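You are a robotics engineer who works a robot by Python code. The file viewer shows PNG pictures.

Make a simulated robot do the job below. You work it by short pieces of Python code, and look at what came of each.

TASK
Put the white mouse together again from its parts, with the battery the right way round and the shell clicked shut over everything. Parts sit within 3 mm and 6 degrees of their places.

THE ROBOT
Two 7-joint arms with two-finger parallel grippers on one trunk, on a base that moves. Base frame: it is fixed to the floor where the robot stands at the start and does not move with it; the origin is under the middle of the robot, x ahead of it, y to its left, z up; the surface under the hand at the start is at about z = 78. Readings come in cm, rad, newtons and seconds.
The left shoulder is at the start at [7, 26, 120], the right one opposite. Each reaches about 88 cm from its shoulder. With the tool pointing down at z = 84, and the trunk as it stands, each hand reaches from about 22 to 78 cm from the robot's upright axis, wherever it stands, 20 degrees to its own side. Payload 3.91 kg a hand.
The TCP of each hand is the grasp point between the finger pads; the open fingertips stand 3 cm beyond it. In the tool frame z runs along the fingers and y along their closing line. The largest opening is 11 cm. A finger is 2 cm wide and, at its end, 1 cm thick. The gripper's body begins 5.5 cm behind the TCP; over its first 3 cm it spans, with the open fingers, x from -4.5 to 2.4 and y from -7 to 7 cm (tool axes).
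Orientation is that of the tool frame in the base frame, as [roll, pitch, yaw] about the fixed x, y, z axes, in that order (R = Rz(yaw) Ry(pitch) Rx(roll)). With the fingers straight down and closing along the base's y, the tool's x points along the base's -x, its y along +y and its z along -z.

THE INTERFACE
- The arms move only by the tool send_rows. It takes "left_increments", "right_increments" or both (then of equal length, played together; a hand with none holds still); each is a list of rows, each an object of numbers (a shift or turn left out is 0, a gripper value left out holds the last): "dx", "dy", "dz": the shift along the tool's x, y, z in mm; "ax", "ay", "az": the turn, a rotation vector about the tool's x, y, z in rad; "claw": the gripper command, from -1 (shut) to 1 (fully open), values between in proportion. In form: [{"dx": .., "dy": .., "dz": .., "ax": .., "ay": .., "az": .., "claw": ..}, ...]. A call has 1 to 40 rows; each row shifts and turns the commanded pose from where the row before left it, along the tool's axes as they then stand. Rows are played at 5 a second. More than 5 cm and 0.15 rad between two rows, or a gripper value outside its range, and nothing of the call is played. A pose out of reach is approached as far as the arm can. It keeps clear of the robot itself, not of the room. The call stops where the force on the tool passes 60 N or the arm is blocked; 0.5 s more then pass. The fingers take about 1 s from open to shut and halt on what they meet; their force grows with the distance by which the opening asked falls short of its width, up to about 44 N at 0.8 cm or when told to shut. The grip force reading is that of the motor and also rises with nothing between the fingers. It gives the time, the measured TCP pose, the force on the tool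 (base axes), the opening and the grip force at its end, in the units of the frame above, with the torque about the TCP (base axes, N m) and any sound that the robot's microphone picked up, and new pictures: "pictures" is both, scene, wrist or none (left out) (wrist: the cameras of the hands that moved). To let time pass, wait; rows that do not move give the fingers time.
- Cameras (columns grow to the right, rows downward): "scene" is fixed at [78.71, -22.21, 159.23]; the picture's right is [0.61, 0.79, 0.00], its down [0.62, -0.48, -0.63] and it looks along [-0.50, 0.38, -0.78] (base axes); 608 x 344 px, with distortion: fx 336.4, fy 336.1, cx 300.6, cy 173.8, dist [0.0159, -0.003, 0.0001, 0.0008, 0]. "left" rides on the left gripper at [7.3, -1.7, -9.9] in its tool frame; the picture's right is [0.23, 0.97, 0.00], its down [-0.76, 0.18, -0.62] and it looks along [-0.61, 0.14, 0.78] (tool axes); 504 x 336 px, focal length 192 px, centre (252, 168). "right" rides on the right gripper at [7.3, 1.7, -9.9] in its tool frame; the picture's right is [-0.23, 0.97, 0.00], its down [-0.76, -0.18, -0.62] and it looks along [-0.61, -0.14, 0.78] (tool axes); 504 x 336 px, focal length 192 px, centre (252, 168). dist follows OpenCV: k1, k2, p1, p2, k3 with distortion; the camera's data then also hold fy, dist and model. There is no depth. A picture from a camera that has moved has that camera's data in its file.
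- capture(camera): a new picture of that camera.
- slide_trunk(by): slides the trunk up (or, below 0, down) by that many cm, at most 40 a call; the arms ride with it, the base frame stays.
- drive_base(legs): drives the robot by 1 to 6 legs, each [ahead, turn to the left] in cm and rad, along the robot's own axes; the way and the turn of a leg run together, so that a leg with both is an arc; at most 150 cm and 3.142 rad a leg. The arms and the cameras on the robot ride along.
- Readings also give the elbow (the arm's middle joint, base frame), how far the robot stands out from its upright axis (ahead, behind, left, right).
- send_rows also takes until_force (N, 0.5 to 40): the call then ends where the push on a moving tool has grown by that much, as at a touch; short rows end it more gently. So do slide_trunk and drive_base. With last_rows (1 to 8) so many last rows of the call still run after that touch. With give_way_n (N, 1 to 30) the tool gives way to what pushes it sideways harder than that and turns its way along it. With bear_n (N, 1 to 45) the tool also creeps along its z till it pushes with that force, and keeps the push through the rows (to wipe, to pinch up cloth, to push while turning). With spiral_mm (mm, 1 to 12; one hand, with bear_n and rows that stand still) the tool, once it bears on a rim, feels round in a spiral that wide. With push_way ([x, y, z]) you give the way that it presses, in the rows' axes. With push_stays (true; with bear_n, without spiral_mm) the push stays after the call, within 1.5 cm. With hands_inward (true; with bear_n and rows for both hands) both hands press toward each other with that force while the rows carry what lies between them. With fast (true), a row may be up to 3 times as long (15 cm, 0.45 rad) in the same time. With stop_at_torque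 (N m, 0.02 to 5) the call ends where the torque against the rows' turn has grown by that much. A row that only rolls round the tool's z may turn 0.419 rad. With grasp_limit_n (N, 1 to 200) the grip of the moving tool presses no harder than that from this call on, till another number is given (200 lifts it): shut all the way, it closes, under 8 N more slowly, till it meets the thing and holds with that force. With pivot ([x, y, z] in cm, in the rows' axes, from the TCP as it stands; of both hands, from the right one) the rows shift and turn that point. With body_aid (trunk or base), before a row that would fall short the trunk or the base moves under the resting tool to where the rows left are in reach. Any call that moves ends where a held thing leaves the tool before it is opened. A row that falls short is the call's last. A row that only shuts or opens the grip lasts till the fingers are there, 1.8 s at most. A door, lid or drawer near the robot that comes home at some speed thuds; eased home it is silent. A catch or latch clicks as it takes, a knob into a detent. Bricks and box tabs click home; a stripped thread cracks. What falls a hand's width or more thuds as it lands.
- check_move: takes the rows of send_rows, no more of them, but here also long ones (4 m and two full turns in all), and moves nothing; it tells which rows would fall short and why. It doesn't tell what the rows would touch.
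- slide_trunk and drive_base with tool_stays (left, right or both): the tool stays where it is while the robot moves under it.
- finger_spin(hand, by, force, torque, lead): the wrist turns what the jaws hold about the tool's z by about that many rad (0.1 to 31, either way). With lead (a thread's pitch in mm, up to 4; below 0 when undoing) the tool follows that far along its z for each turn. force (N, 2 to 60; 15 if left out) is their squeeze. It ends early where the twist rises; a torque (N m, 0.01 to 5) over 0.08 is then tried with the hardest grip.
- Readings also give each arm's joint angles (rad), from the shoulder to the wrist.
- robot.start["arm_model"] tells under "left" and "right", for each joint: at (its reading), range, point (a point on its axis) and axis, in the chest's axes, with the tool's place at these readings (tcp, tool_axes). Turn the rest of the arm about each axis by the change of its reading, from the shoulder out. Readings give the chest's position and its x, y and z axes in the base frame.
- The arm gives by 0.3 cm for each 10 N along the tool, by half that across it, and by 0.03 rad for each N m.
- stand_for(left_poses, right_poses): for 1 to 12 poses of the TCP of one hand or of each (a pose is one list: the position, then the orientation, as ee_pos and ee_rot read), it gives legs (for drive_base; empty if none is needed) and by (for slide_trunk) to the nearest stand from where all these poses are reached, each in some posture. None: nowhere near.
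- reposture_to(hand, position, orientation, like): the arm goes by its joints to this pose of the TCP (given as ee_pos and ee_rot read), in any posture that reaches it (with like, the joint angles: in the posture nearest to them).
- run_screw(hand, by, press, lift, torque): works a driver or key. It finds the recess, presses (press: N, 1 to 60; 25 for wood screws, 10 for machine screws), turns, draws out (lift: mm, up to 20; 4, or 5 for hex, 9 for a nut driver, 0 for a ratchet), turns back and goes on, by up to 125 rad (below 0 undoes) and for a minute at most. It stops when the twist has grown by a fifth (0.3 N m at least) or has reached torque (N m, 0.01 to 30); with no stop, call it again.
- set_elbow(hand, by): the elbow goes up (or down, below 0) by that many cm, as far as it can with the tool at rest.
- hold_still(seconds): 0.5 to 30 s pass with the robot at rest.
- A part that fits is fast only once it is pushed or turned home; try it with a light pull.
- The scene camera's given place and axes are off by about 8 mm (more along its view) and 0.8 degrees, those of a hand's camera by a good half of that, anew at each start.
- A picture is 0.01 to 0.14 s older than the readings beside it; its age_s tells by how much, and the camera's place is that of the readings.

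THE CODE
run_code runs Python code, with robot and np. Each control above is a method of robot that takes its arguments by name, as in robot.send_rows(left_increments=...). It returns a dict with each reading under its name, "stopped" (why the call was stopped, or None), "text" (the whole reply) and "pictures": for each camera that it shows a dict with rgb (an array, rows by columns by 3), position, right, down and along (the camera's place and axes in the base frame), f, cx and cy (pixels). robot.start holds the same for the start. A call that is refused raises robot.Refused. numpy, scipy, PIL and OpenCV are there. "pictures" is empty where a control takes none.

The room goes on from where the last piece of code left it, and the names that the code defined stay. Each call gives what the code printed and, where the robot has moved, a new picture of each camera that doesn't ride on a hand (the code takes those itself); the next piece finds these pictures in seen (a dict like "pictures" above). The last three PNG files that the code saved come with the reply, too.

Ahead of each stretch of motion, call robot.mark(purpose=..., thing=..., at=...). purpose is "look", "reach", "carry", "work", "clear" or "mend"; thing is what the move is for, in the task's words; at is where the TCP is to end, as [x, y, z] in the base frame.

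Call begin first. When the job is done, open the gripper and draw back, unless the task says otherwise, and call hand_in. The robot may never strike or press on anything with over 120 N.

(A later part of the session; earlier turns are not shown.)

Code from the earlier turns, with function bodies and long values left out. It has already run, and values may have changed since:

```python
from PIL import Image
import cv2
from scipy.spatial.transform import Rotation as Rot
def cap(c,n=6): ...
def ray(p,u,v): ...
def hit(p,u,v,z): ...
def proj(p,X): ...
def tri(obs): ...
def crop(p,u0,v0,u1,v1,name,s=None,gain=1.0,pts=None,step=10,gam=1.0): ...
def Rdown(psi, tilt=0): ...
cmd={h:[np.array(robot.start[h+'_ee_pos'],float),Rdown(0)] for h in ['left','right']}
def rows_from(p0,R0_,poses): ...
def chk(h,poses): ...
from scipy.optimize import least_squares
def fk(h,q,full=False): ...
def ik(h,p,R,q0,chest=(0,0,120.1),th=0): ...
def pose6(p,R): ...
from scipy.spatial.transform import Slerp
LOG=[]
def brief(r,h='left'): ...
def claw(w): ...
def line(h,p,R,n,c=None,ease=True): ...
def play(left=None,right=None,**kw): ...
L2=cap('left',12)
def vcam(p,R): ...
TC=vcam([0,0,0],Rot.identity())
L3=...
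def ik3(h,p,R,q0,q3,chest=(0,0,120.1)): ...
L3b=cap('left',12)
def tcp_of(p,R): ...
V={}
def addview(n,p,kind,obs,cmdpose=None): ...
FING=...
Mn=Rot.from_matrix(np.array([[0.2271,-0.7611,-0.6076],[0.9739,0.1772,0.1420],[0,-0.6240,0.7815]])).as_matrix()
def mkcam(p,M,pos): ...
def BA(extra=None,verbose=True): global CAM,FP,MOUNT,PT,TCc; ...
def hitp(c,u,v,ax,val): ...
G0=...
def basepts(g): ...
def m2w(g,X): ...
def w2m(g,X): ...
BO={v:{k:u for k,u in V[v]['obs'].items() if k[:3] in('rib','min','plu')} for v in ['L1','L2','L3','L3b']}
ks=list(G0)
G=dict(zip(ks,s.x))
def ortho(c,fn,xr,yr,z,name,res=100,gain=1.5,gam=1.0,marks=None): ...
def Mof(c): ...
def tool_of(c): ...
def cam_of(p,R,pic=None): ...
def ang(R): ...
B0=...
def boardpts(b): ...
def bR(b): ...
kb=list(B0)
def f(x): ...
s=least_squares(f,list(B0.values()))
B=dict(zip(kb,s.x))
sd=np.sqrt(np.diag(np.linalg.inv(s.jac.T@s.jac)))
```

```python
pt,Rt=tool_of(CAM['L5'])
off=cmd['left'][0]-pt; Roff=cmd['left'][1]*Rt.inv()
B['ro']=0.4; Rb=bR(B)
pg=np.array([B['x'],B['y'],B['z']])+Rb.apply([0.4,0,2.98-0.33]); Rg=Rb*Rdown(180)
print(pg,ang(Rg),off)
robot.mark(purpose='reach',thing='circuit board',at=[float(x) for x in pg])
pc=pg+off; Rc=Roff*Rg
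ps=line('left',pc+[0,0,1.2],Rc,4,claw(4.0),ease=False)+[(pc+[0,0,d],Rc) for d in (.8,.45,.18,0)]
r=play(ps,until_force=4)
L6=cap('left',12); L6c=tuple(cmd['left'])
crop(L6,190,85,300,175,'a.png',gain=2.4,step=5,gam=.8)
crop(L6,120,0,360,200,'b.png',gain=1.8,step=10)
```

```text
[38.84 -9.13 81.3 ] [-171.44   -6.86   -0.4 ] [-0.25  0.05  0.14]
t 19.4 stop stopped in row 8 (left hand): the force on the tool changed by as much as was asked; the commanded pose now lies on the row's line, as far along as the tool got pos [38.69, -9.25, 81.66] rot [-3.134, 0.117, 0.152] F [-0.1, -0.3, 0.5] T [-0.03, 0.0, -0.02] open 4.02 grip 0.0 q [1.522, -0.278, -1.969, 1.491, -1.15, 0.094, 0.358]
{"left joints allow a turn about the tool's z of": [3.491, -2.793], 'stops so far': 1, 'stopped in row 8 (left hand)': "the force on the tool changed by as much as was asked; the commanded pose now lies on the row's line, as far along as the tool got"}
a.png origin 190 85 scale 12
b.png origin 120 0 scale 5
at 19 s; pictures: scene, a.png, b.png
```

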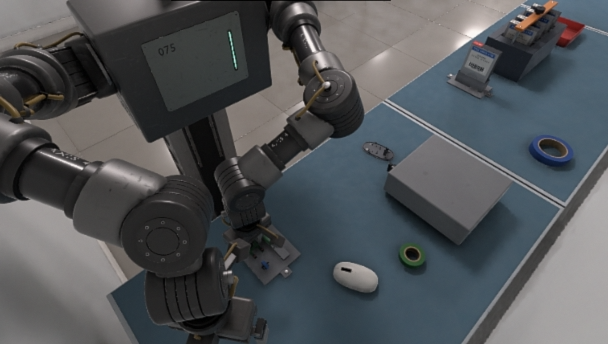

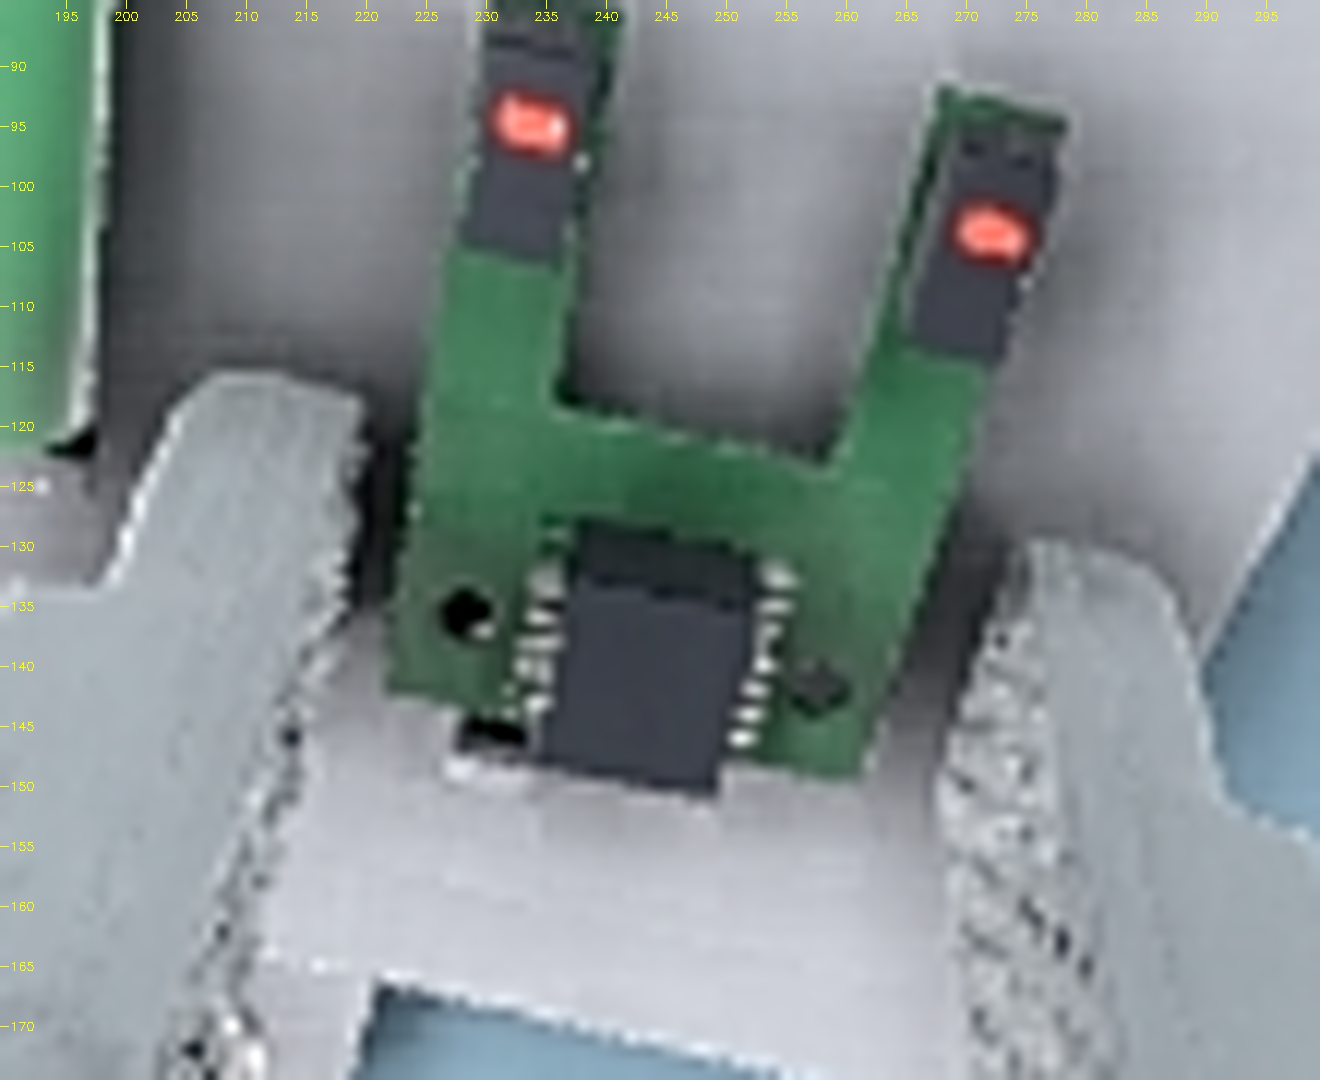

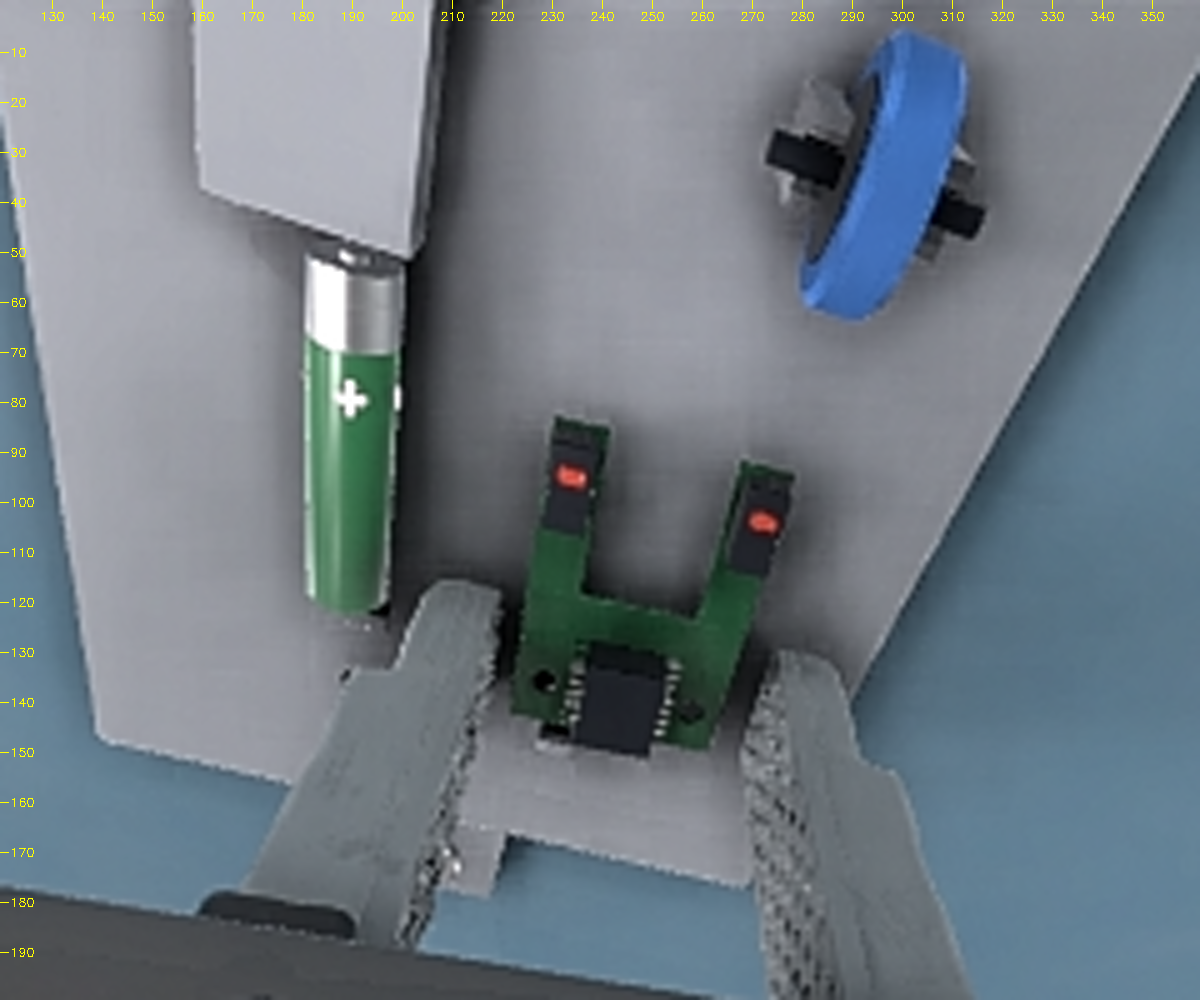

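```python
print(r['text'][:400]); print(tcp_of(L6,cmd['left'][1]),pc)
addview('L6',L6,'L',dict(c2=(139.4,147.6),blk2=(159.5,37.8),blk1=(201.8,51.3),sw2=(233.7,94.8),sw1=(272.1,104),hole2=(228.3,135.6),hole1=(257.7,141.9),b2=(221.6,142),b1=(261.2,149.6),f2=(230.6,82.8),f1=(278.7,94.8),n2=(236,118),n1=(258.9,123.3),
  ch3=(234.6,148.1),ch4=(249.2,151),ch1=(236.8,132.6),ch2=(252.3,135.7),stub=(230,148.7),bplus=(189.3,79.2),wheel=(296.5,34.5)))
FING+=[((1,-2.01,3),(220,117.8)),((1,2.01,3),(274,129.2)),((-1,2.01,3),(267.6,150))]
BA(verbose=False)
def fitboard():
    global B
    def f(x):
        b=dict(zip(kb,x)); D=boardpts(b); r=[]
        for v in V:
            k=[k for k in V[v]['obs'] if k in D]
            if k: r.append(((proj(CAM[v],bR(b).apply([D[j] for j in k])+x[:3])-[V[v]['obs'][j] for j in k])/.35).ravel())
        return np.concatenate(r)
    s=least_squares(f,list(B0.values())); B=dict(zip(kb,s.x)); print(s.cost,{k:round(float(v),2) for k,v in B.items()})
fitboard()
pt,Rt=tool_of(CAM['L6']); print(pt,ang(Rt))
print('board in tool',Rt.inv().apply(np.array([B['x'],B['y'],B['z']])-pt))
print('tips',Rt.apply([[1,-2,2.98],[1,-3,2.98],[-1,-3,2.98],[1,2,2.98],[1,3,2.98]])+pt, [PT[k] for k in ['c1','c2','stub','stubB','wheel','bplus']])
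```

```text
time: 19.4
left_ee_pos: [38.69, -9.25, 81.66]
left_ee_rot: [-3.134, 0.117, 0.152]
left_ft_force: [-0.1, -0.3, 0.5]
left_ft_torque: [-0.03, 0.0, -0.02]
left_opening: 4.02
left_grip_force: 0.0
left_joint angles: [1.522, -0.278, -1.969, 1.491, -1.15, 0.094, 0.358]
left_elbow: [42.46, 12.83, 117.26]
right_ee_pos: [59.99, -24.1, 104.06]
right_ee_rot: [-3.138, -0.002, 2.307]
right_ft_force: [-0.6, 0.1, 
[38.73 -9.32 81.52] [38.59 -9.08 81.44]
cost 62.37983907157897 cam in tool [  7.16  -1.11 -10.  ] rot deg [-0.27 -0.16  0.18] sd [0.03 0.07 0.08] [0.16 0.11 0.11] fp [-0.05 -0.03]
25.35043098731523 {'x': 38.09, 'y': -9.26, 'z': 78.66, 'h': 8.57, 'pi': 5.97, 'ro': 0.32, 'hy': 1.17, 'xr': -0.67, 'xf': 3.8, 'w': 1.6, 'sx': 3.39, 'sy': 1.26, 'sz': 0.71, 'c0': -0.45, 'c1': 0.9, 'cy': 0.56, 'cz': 0.81, 'nx': 1.52, 'ny': 0.85}
[38.78 -9.26 81.54] [-171.22   -6.58   -0.57]
board in tool [-0.35 -0.08  2.93]
tips [[ 39.12  -7.16  78.48]
 [ 38.97  -6.17  78.49]
 [ 37.01  -6.47  78.72]
 [ 39.73 -11.11  78.44]
 [ 39.88 -12.1   78.43]] [array([ 34.3 , -13.26,  78.08]), array([33.26, -1.37, 78.07]), array([36.59, -8.65, 78.48]), array([37.83, -5.39, 78.63]), array([45.52, -9.39, 79.45]), array([41.26, -4.79, 79.13])]
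at 19 s; pictures: none, as the robot has not moved
```

```python
def step(rows,**kw):
    # rows in tool axes (mm, rad)
    r=robot.send_rows(left_increments=[{k:float(v) for k,v in x.items()} for x in rows],**kw); LOG.append(r)
    if r['stopped'] is None and 'bear_n' not in kw:
        p,R=cmd['left']
        for x in rows:
            p=p+R.apply([x.get(k,0)/10 for k in('dx','dy','dz')]); R=R*Rot.from_rotvec([x.get(k,0) for k in('ax','ay','az')])
        cmd['left']=[p,R]
    else: cmd['left']=[np.array(r['left_ee_pos'],float),Rot.from_euler('xyz',r['left_ee_rot'])]
    brief(r); return r
r=step([dict(dy=-0.4,dz=1.0),dict(dy=-0.3,dz=0.9),dict(dz=0.6),dict(dz=0),dict(dz=0)],until_force=4)
L7=cap('left',12); print(tcp_of(L7,cmd['left'][1]))
crop(L7,190,85,300,175,'a.png',gain=2.4,step=5,gam=.8)
```

```text
t 20.7 stop stopped in row 4 (left hand): the force on the tool changed by as much as was asked; the commanded pose now lies on the row's line, as far along as the tool got pos [38.65, -9.2, 81.65] rot [-3.137, 0.117, 0.15] F [0.0, 0.0, 1.5] T [-0.01, 0.02, 0.0] open 4.02 grip 0.0 q [1.52, -0.274, -1.969, 1.497, -1.147, 0.089, 0.358]
{"left joints allow a turn about the tool's z of": [3.491, -2.793], 'stops so far': 1, 'stopped in row 4 (left hand)': "the force on the tool changed by as much as was asked; the commanded pose now lies on the row's line, as far along as the tool got"}
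[38.71 -9.13 81.66]
a.png origin 190 85 scale 12
at 21 s; pictures: scene, a.png
```

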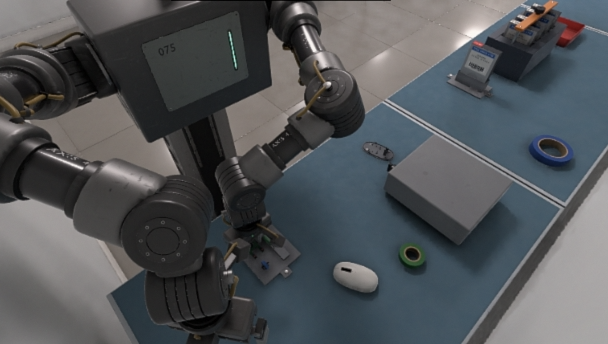

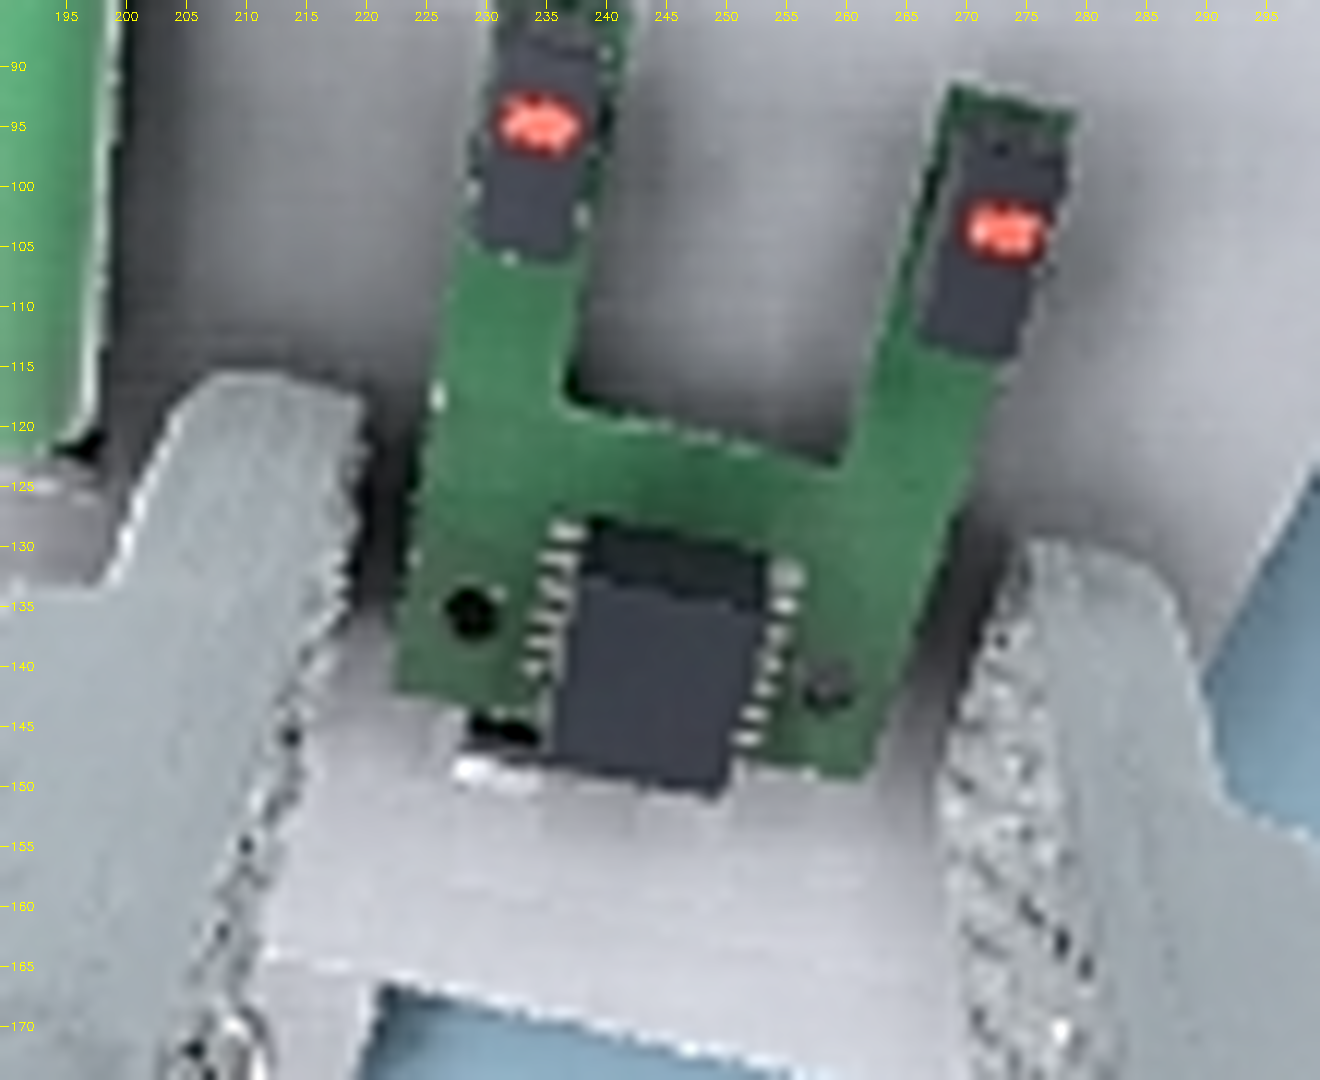

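```python
r=step([dict(dz=1.0),dict(dz=1.0),dict(dz=0),dict(dz=0),dict(dz=0)])
print(r['text'])
L8=cap('left',12); print(tcp_of(L8,cmd['left'][1]))
crop(L8,170,85,300,175,'a.png',gain=2.4,step=5,gam=.8)
S2=cap('scene',6); crop(S2,225,205,305,285,'b.png',gain=1.8,step=5)
```

```text
t 21.7 stop None pos [38.65, -9.2, 81.65] rot [-3.14, 0.115, 0.15] F [-1.5, 1.9, 5.6] T [-0.07, -0.03, -0.01] open 4.0 grip 0.1 q [1.52, -0.274, -1.969, 1.497, -1.147, 0.087, 0.358]
{'left_mean force': [-0.65, 1.21, 5.82], 'right_mean force': [0.39, -0.16, -0.03], "left joints allow a turn about the tool's z of": [3.491, -2.793], 'stops so far': 1}
time: 21.7
left_ee_pos: [38.65, -9.2, 81.65]
left_ee_rot: [-3.14, 0.115, 0.15]
left_ft_force: [-1.5, 1.9, 5.6]
left_mean force: [-0.65, 1.21, 5.82]
left_ft_torque: [-0.07, -0.03, -0.01]
left_opening: 4.0
left_grip_force: 0.1
left_joint angles: [1.52, -0.274, -1.969, 1.497, -1.147, 0.087, 0.358]
left_elbow: [42.83, 12.91, 116.97]
right_ee_pos: [59.96, -24.08, 104.08]
right_ee_rot: [-3.138, -0.001, 2.307]
right_ft_force: [-0.1, 0.6, 0.2]
right_mean force: [0.39, -0.16, -0.03]
right_ft_torque: [0.0, 0.04, 0.01]
right_opening: 11.01
right_grip_force: 0.1
right_joint angles: [2.129, 0.323, -2.344, 1.473, -1.045, 0.581, -2.779]
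right_elbow: [39.25, -35.81, 137.52]
left joints allow a turn about the tool's z of: [3.491, -2.793]
trunk travel left (down, up): [-71.0, 23.0]
robot x, y, heading: [0.22, -0.13, -0.0]
stands out: [65.9, 28.4, 33.0, 44.0]
chest position: [0.03, -0.08, 120.0]
chest axes: [[1.0, 0.0001, 0.0003], [-0.0001, 1.0, -0.0001], [-0.0003, 0.0001, 1.0]]
stops so far: 1
[38.7  -9.12 81.65]
a.png origin 170 85 scale 10
b.png origin 225 205 scale 13
at 22 s; pictures: scene, a.png, b.png
```

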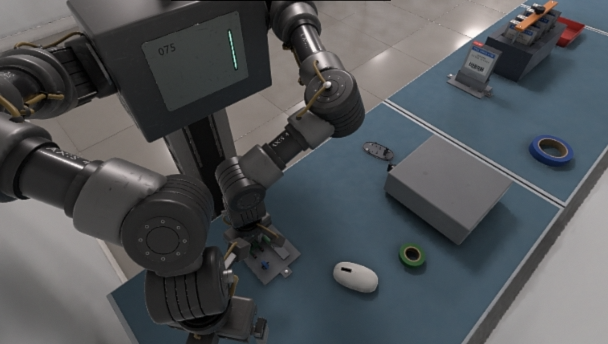

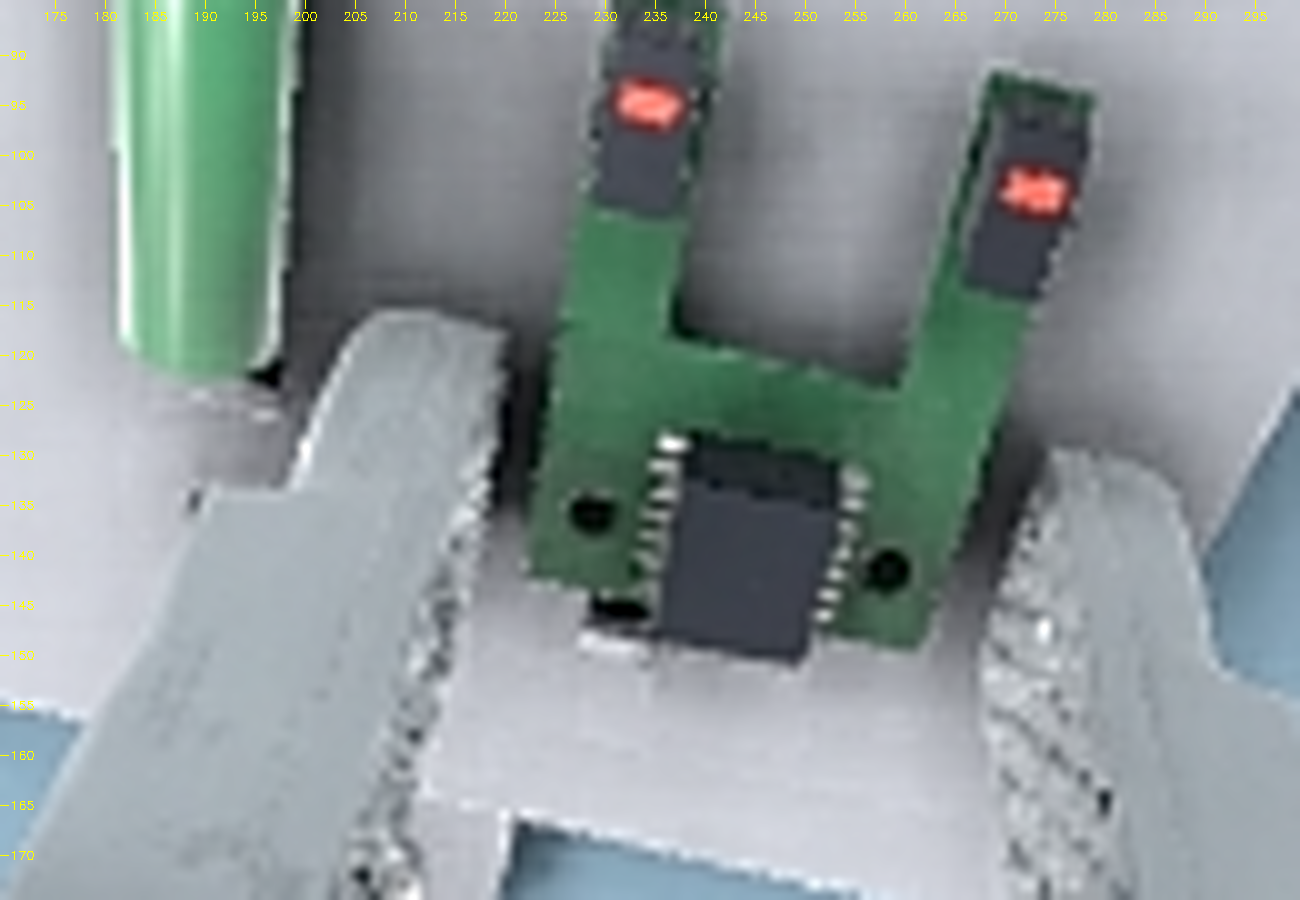

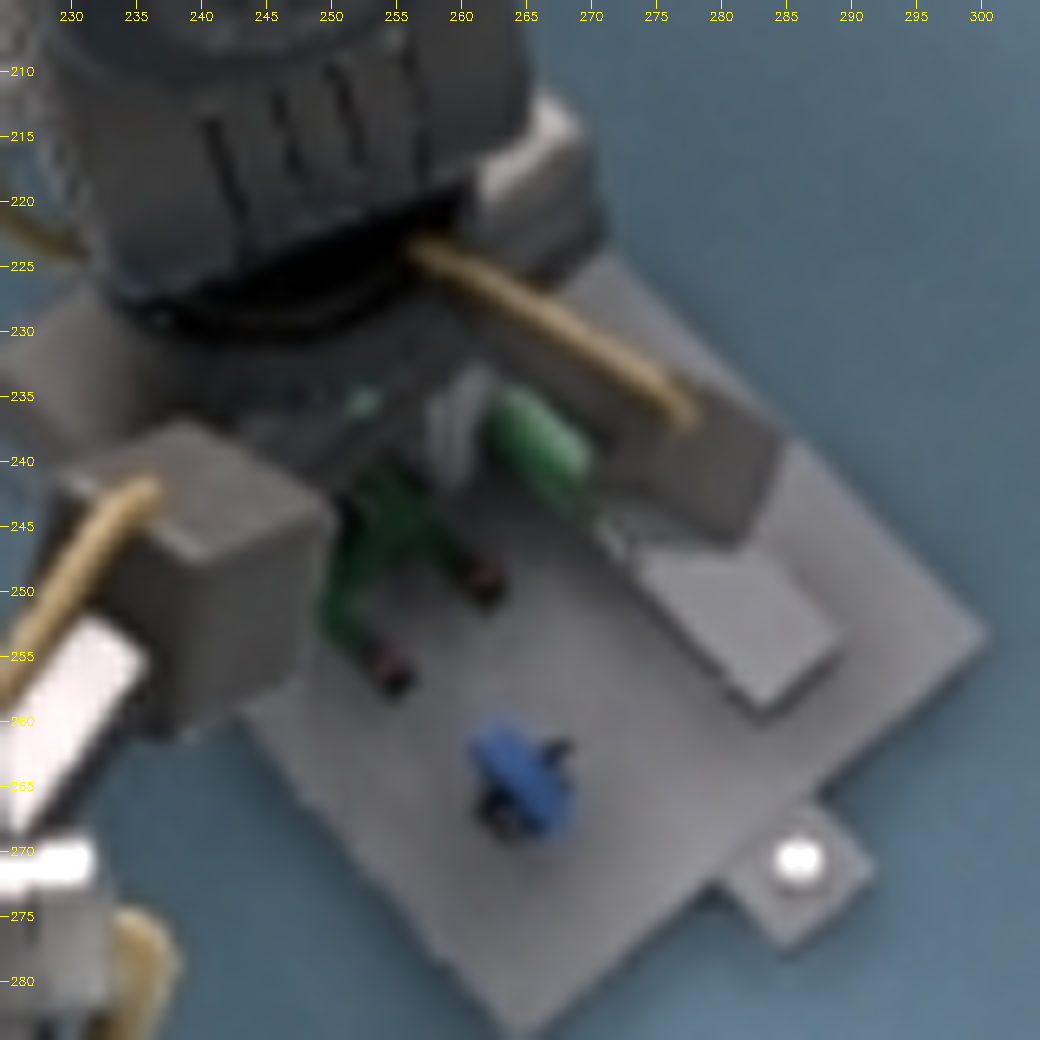

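```python
TIP=3.38
r=step([dict(dz=-3.1),dict(claw=-1),dict(dz=0)],grasp_limit_n=16)
L9=cap('left',12); print(tcp_of(L9,cmd['left'][1]))
crop(L9,190,75,300,165,'a.png',gain=2.4,step=5,gam=.8)
```

```text
t 23.4 stop None pos [38.64, -9.12, 81.75] rot [-3.14, 0.115, 0.15] F [0.0, 0.5, 0.0] T [-0.02, 0.02, 0.03] open 3.13 grip 13.1 q [1.522, -0.272, -1.965, 1.499, -1.148, 0.089, 0.358]
{'left_mean force': [0.24, -0.1, -0.25], 'right_mean force': [-0.08, -0.04, -0.4], "left joints allow a turn about the tool's z of": [3.491, -2.793], 'stops so far': 1}
[38.74 -9.18 81.65]
a.png origin 190 75 scale 12
at 23 s; pictures: scene, a.png
```

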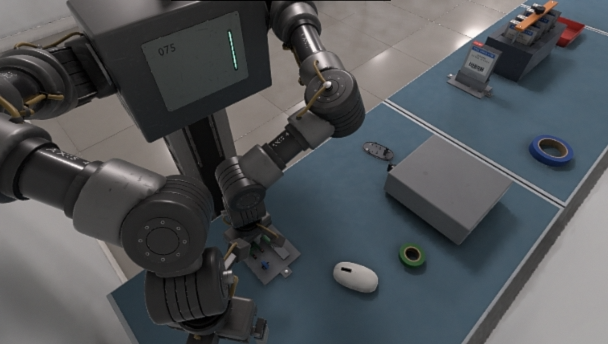

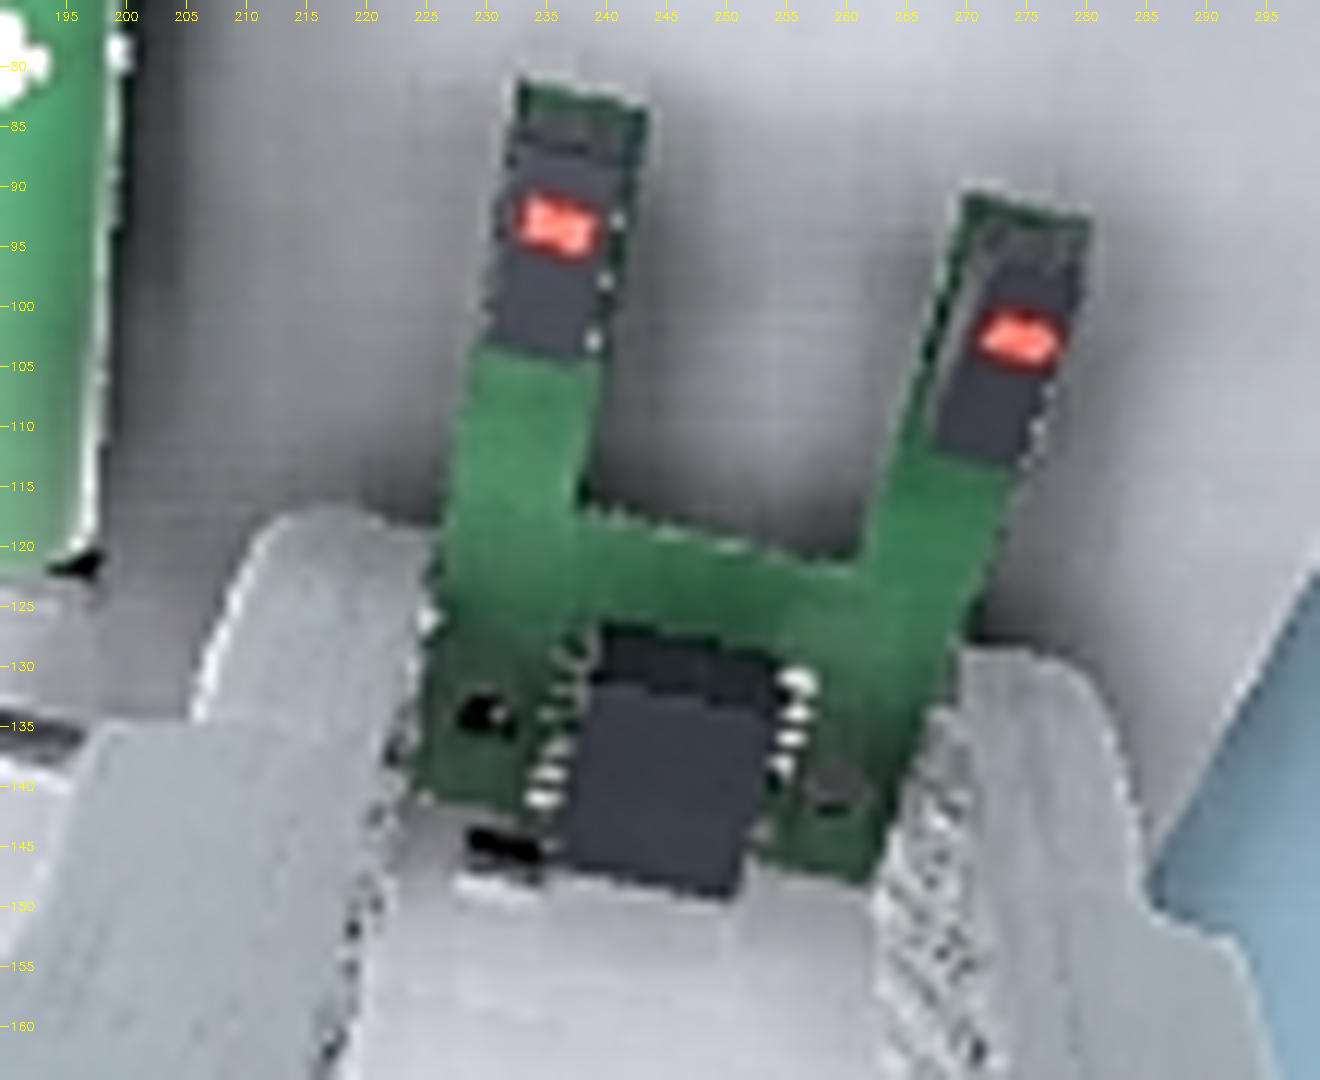

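```python
def arc(p,R,a,b,n,c=None,c_at=0.25,r0=0.15,r1=0.85,h='left'):
    p0,R0_=cmd[h]; p=np.array(p,float); sl=Slerp([0,1],Rot.concatenate([R0_,R])); up=np.array([0,0,1.])
    C=[p0,p0+up*a*.7,p0+up*a,p+up*b,p+up*b*.7,p]
    from math import comb
    t=np.linspace(0,1,400); Pp=sum(comb(5,i)*((1-t)**(5-i)*t**i)[:,None]*C[i] for i in range(6))
    Ls=np.r_[0,np.cumsum(np.linalg.norm(np.diff(Pp,axis=0),axis=1))]; out=[]
    for i in range(1,n+1):
        s=i/n; e=0.06*s+0.94*(3*s*s-2*s**3); q=np.array([np.interp(e*Ls[-1],Ls,Pp[:,k]) for k in range(3)])
        w=float(np.clip((s-r0)/(r1-r0),0,1)); w=min(1,0.6*w+0.4*(3*w*w-2*w**3))
        out.append((q,sl(w),c if s>=c_at else None))
    return out
BA(verbose=False)
def fitbase(zp=78.08):
    global G
    def f(x):
        g=dict(zip(ks,x)); D=basepts(g); r=[[(g['z']-zp)/.1]]
        for v in BO: r.append(((proj(CAM[v],m2w(g,[D[k] for k in BO[v]]))-list(BO[v].values()))/.35).ravel())
        return np.concatenate(r)
    s=least_squares(f,list(G0.values())); G=dict(zip(ks,s.x)); print(s.cost,{k:round(float(v),3) for k,v in G.items()})
fitbase()
pe=m2w(G,[0.28,0,6.3]); Re=Rdown(180+G['h'])
robot.mark(purpose='carry',thing='circuit board',at=[float(x) for x in m2w(G,[0.28,0,3.6])])
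ps=arc(pe,Re,7,4,20); print([np.round(x[0],1).tolist() for x in ps])
r=play(ps+[(pe,Re)])
L10=cap('left',12); L10c=tuple(cmd['left']); print(pe,tcp_of(L10,cmd['left'][1]))
crop(L10,190,30,300,175,'a.png',gain=1.6,step=5,gam=.9)
crop(L10,210,70,290,155,'b.png',gain=1.6,step=5,gam=.9)
```

```text
cost 62.37983907157897 cam in tool [  7.16  -1.11 -10.  ] rot deg [-0.27 -0.16  0.18] sd [0.03 0.07 0.08] [0.16 0.11 0.11] fp [-0.05 -0.03]
18.042051986008367 {'x': 35.324, 'y': 41.35, 'z': 78.127, 'h': 18.102, 'py': 1.145, 'hs': 0.18, 'hp': 0.889, 'ff': 2.804, 'fr': 2.003, 'fi': 0.445, 'fo': 0.796, 'fh': 2.296, 'r1': -1.346, 'r2': -2.682, 'ry': 1.388, 'mx': -3.404, 'my': 1.322, 'sx': 3.163, 'sy': 1.304}
[[38.7, -9.2, 82.3], [38.6, -9.0, 83.5], [38.6, -7.8, 84.9], [38.4, -5.6, 85.8], [38.3, -2.9, 86.4], [38.1, 0.3, 86.9], [37.9, 3.8, 87.2], [37.6, 7.6, 87.5], [37.4, 11.5, 87.6], [37.2, 15.5, 87.7], [36.9, 19.4, 87.8], [36.7, 23.3, 87.7], [36.5, 27.1, 87.6], [36.2, 30.6, 87.5], [36.1, 33.8, 87.2], [35.9, 36.6, 86.9], [35.7, 39.0, 86.5], [35.6, 40.7, 85.9], [35.6, 41.4, 85.0], [35.6, 41.4, 84.4]]
t 27.8 stop None pos [35.51, 41.58, 84.38] rot [-3.137, 0.002, 0.315] F [0.0, 0.4, -1.2] T [0.06, -0.03, 0.02] open 3.13 grip 13.0 q [1.667, 1.169, -2.103, 2.211, -1.189, -0.227, -0.267]
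{"left joints allow a turn about the tool's z of": [2.618, -3.142], 'stops so far': 1}
[35.59 41.44 84.43] [35.75 41.5  84.35]
a.png origin 190 30 scale 7
b.png origin 210 70 scale 12
at 28 s; pictures: scene, a.png, b.png
```

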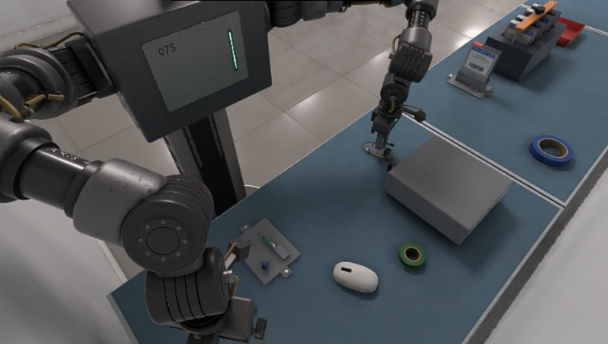

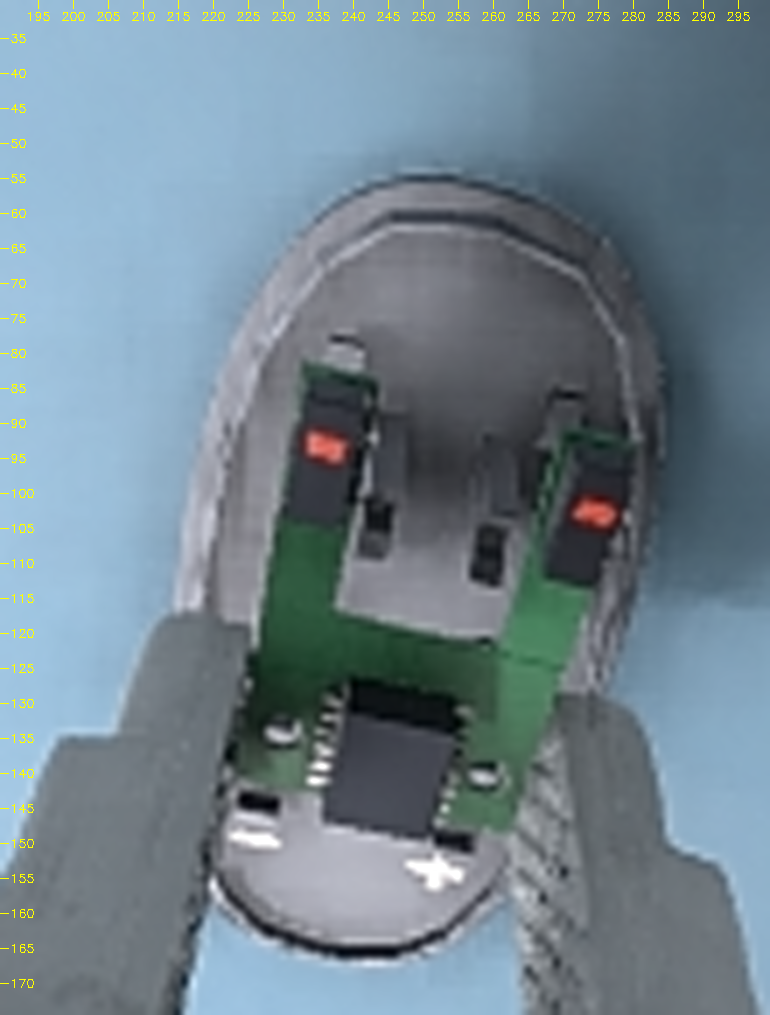

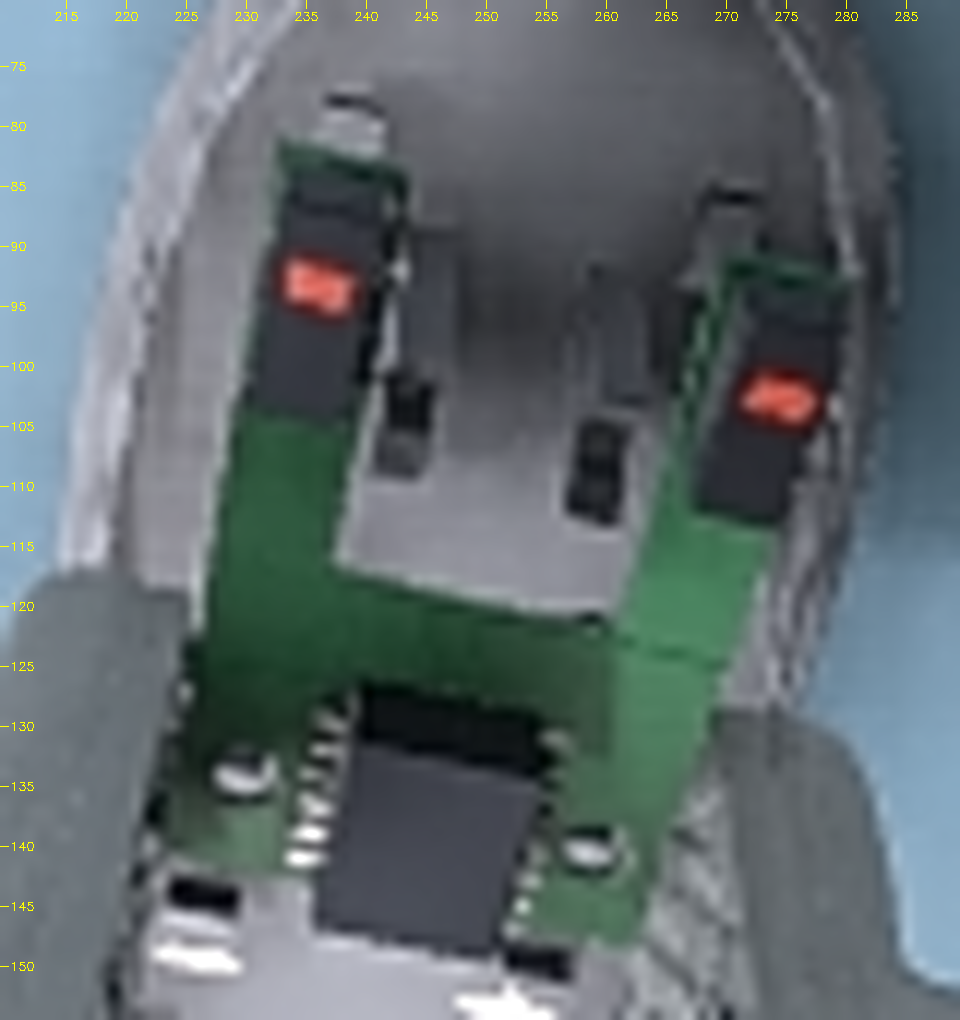

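```python
from scipy.ndimage import map_coordinates
BP=basepts(G)
for n,uv in (('rfL',(233.5,60.3)),('rfR',(263.8,71.4))): BP[n]=w2m(G,hit(CAM['L2'],*uv,G['z']+.09)); print(n,BP[n])
def chroma(pic):
    a=pic['f32']; return (a[...,2]-a[...,0])/(a.sum(2)/3+5)
def outline(c,center,fn,rr=(2,6.5),n=120):
    ch=chroma(c); out=[]
    for t in np.linspace(0,2*np.pi,n,endpoint=False):
        e=np.array([np.sign(np.cos(t))*abs(np.cos(t))**.8*5.35,np.sign(np.sin(t))*abs(np.sin(t))**.8*2.82,0]); nn=np.array([e[0]/5.35**2,e[1]/2.82**2,0]); nn/=np.linalg.norm(nn)
        d=np.linspace(-.5,.5,51); uv=proj(c,fn(e+d[:,None]*nn+center)); pr=map_coordinates(ch,[uv[:,1],uv[:,0]],order=1)
        lo,hi=pr[:8].mean(),pr[-8:].mean()
        if hi-lo<0.2 or pr[-8:].min()<hi-.06: continue
        i=np.argmax(pr>(lo+hi)/2); w=((lo+hi)/2-pr[i-1])/(pr[i]-pr[i-1]); out.append(uv[i-1]+w*(uv[i]-uv[i-1]))
    return np.array(out)
def sup(q,X): # signed distance approx to superellipse
    x=(X[:,0]-q[0])/q[2]; y=(X[:,1]-q[1])/q[3]; n=q[4]; F=(abs(x)**n+abs(y)**n)**(1/n)
    g=np.hypot(abs(x/F)**(n-1)/q[2],abs(y/F)**(n-1)/q[3]); return (F-1)/g
def hits(c,UV,z): return np.array([hit(c,u,v,z) for u,v in UV])
for v in ['L2','L3b','L1']:
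    uv=outline(CAM[v],0,lambda X:m2w(G,X)); X=w2m(G,hits(CAM[v],uv,G['z']))
    s=least_squares(lambda q:sup(q[:5],Rot.from_euler('z',q[5],degrees=True).apply(X)),[0,0,5.35,2.8,2.5,0],loss='soft_l1',f_scale=.02); print(v,len(uv),np.round(s.x,3).tolist(),np.median(abs(s.fun)))
    if v=='L2': SQ=s.x[:5]
def locate(pic,obs,cp,use_outline=True,zsd=.07,mask=None):
    # tool pose in the mouse frame
    Rr=Rot.from_matrix(Mof(pic)@Mn.T); p0=0.6*tcp_of(pic,Rr)+0.4*(cp[0]+[0.05,0,-0.05])
    def mk(x): return cam_of(p0+x[:3],Rot.from_rotvec(x[3:])*Rr,pic)
    uv=None
    def f(x):
        c=mk(x); r=[x/[.3,.3,zsd,.002,.002,.03]]
        if obs: r.append(((proj(c,m2w(G,[BP[k] for k in obs]))-list(obs.values()))/.35).ravel())
        if uv is not None: r.append(sup(SQ,w2m(G,hits(c,uv,G['z'])))/.06)
        return np.concatenate(r)
    s=least_squares(f,np.zeros(6)); pa=w2m(G,p0+s.x[:3]); ha=ang(Rot.from_rotvec(s.x[3:])*Rr)[0]
    if use_outline:
        for it in range(2):
            uv=outline(mk(s.x),0,lambda X:m2w(G,X))
            if mask is not None: uv=uv[mask(uv)]
            s=least_squares(f,s.x,loss='cauchy',f_scale=1.5)
    p=w2m(G,p0+s.x[:3]); R=Rot.from_euler('z',-G['h'],degrees=True)*Rot.from_rotvec(s.x[3:])*Rr
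    print('pts only',pa,round(ha-G['h'],2),'| all',p,ang(R),'corr',s.x[:3],s.x[3:]*1000,'n',None if uv is None else len(uv),'res',np.round(s.fun[6:6+2*len(obs)]*.35,1))
    return p,R,mk(s.x)
ob=dict(sw2=(236,93.3),sw1=(274.4,102.7),hole2=(229.9,134.2),hole1=(258.9,140.3),f2=(232.7,81.2),f1=(280.7,93),ch3=(235.6,146.6),ch4=(250.6,149.6),ch1=(238.6,131),ch2=(254.3,134.2),n2=(237.5,116.5),n1=(260.8,121.8),b1=(262.3,148.4))
D=boardpts(B)
def f(x):
    R=Rot.from_rotvec(x[3:])*Rdown(180).inv()
    return np.r_[((proj(TCc,R.apply([D[k] for k in ob])+x[:3])-list(ob.values()))/.35).ravel(),(x[2]-3.03)/.08,x[3]/.01,x[4]/.03]
s=least_squares(f,[-.3,0,3,0,0,0]); print('board in tool',s.x[:3],np.degrees(s.x[3:]),s.cost)
pbt=s.x[:3]; Rbt=Rot.from_rotvec(s.x[3:])*Rdown(180).inv()
pm,Rm,c=locate(L10,dict(rib3=(226.5,143.8),rib4=(254.4,149.6),minus=(225.8,149.3),plus=(251.7,154.2),rtoL=(240.6,108.6),rtiL=(244.9,109.6),rtiR=(256.5,112.5),rtoR=(260.9,113.5),rfL=(239,78.1),rfR=(270.4,85.7)),L10c)
print('board in mouse',pm+Rm.apply(pbt),(Rm*Rbt).as_euler('ZYX',degrees=True))
```

```text
rfL [3.49 1.32 0.09]
rfR [ 3.46 -1.32  0.09]
L2 120 [-0.049, 0.012, 5.305, 2.864, 2.595, 0.032] 0.012451600219645493
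L3b 105 [-0.078, -0.024, 5.335, 2.857, 2.576, -0.108] 0.008026417030280038
L1 120 [-0.083, 0.009, 5.351, 2.86, 2.561, -0.002] 0.011207054406496088
board in tool [-0.22 -0.    2.99] [-0.11  1.47  0.66] 5.202702417835581
pts only [0.44 0.05 6.23] -179.84 | all [ 0.61 -0.    6.31] [-179.6    -2.18   -0.78] corr [0.22 0.05 0.07] [-1.96 38.01  6.76] n 75 res [ 0.1 -1.1 -0.3 -1.3  0.7 -1.8  0.1 -1.5 -0.5 -0.  -0.2  0.  -0.3 -0.2 -0.2 -0.1  0.1 -0.5  1.   0.4]
board in mouse [0.28 0.03 3.33] [-0.29  0.72  0.66]
at 28 s; pictures: none, as the robot has not moved
```

```python
def locate(pic,obs,cp,use_outline=True,zsd=.07,mask=None,osd=.08):
    Rr=Rot.from_matrix(Mof(pic)@Mn.T); p0=0.6*tcp_of(pic,Rr)+0.4*(cp[0]+[0.05,0,-0.05])
    def mk(x): return cam_of(p0+x[:3],Rot.from_rotvec(x[3:])*Rr,pic)
    uv=None
    def f(x):
        c=mk(x); r=[x/[.3,.3,zsd,.002,.002,.03]]
        if obs: r.append(((proj(c,m2w(G,[BP[k] for k in obs]))-list(obs.values()))/.35).ravel())
        if uv is not None:
            e=sup(SQ,w2m(G,hits(c,uv,G['z']))); r.append(np.sign(e)*np.sqrt(np.log1p((e/.06)**2))*.06/osd)
        return np.concatenate(r)
    s=least_squares(f,np.zeros(6)); pa=w2m(G,p0+s.x[:3]); ha=ang(Rot.from_rotvec(s.x[3:])*Rr)[0]
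    if use_outline:
        for it in range(2):
            uv=outline(mk(s.x),0,lambda X:m2w(G,X))
            if mask is not None: uv=uv[mask(uv)]
            s=least_squares(f,s.x)
        locate.uv=uv; print('outline res',np.round(sup(SQ,w2m(G,hits(mk(s.x),uv,G['z'])))[::3],2))
    p=w2m(G,p0+s.x[:3]); R=Rot.from_euler('z',-G['h'],degrees=True)*Rot.from_rotvec(s.x[3:])*Rr
    print('pts only',pa,round(ha-G['h'],2),'| all',p,ang(R),'corr',s.x[:3],s.x[3:]*1000,'n',None if uv is None else len(uv),'res',np.round(s.fun[6:6+2*len(obs)]*.35,1))
    return p,R,mk(s.x)
o10=dict(rib3=(226.5,143.8),rib4=(254.4,149.6),minus=(225.8,149.3),plus=(251.7,154.2),rtoL=(240.6,108.6),rtiL=(244.9,109.6),rtiR=(256.5,112.5),rtoR=(260.9,113.5),rfL=(239,78.1),rfR=(270.4,85.7))
pm,Rm,c=locate(L10,o10,L10c,mask=lambda uv:(uv[:,1]<110)|((uv[:,1]>158)&(uv[:,0]>224)&(uv[:,0]<258)))
print('board in mouse',pm+Rm.apply(pbt),(Rm*Rbt).as_euler('ZYX',degrees=True))
```

```text
outline res [-0.    0.    0.01  0.    0.01 -0.01 -0.01  0.01 -0.26 -0.26 -0.26 -0.3  -0.31  0.    0.03  0.02 -0.08  0.02  0.01  0.03  0.08  0.06]
pts only [0.44 0.05 6.23] -179.84 | all [0.44 0.05 6.22] [-179.82   -0.17   -0.18] corr [ 0.03  0.05 -0.01] [-0.9   1.45  3.09] n 65 res [-0.1  0.4 -0.3  0.   0.4 -0.1  0.1 -0.1 -0.3 -0.2  0.  -0.2 -0.  -0.5  0.1 -0.5 -0.2 -0.   0.7  0.7]
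board in mouse [0.2  0.06 3.23] [-0.49 -1.29  0.08]
at 28 s; pictures: none, as the robot has not moved
```

```python
def mrows(Rm,moves):
    # moves: list of (dxyz in mouse frame cm, rotvec in mouse frame deg)
    rows=[]
    for m in moves:
        d=Rm.inv().apply(m[:3])*10; a=Rm.inv().apply(np.radians(m[3:6])) if len(m)>3 else np.zeros(3)
        rows.append(dict(dx=d[0],dy=d[1],dz=d[2],ax=a[0],ay=a[1],az=a[2])); Rm=Rm*Rot.from_rotvec(a)
    return rows
r=step(mrows(Rm,[(-.14,-.04,-.35,0,.4,.3),(-.06,-.02,-.3,0,.3,.15),(0,0,0)]),until_force=3)
L11=cap('left',12); L11c=tuple(cmd['left'])
crop(L11,210,75,290,160,'b.png',gain=1.7,step=5,gam=.9)
```

```text
t 28.7 stop None pos [35.27, 41.4, 83.72] rot [3.14, 0.009, 0.325] F [0.5, -0.8, -0.2] T [-0.01, -0.02, 0.0] open 3.13 grip 13.7 q [1.648, 1.168, -2.105, 2.203, -1.171, -0.232, -0.267]
{"left joints allow a turn about the tool's z of": [2.618, -3.142], 'stops so far': 1}
b.png origin 210 75 scale 12
at 29 s; pictures: scene, b.png
```

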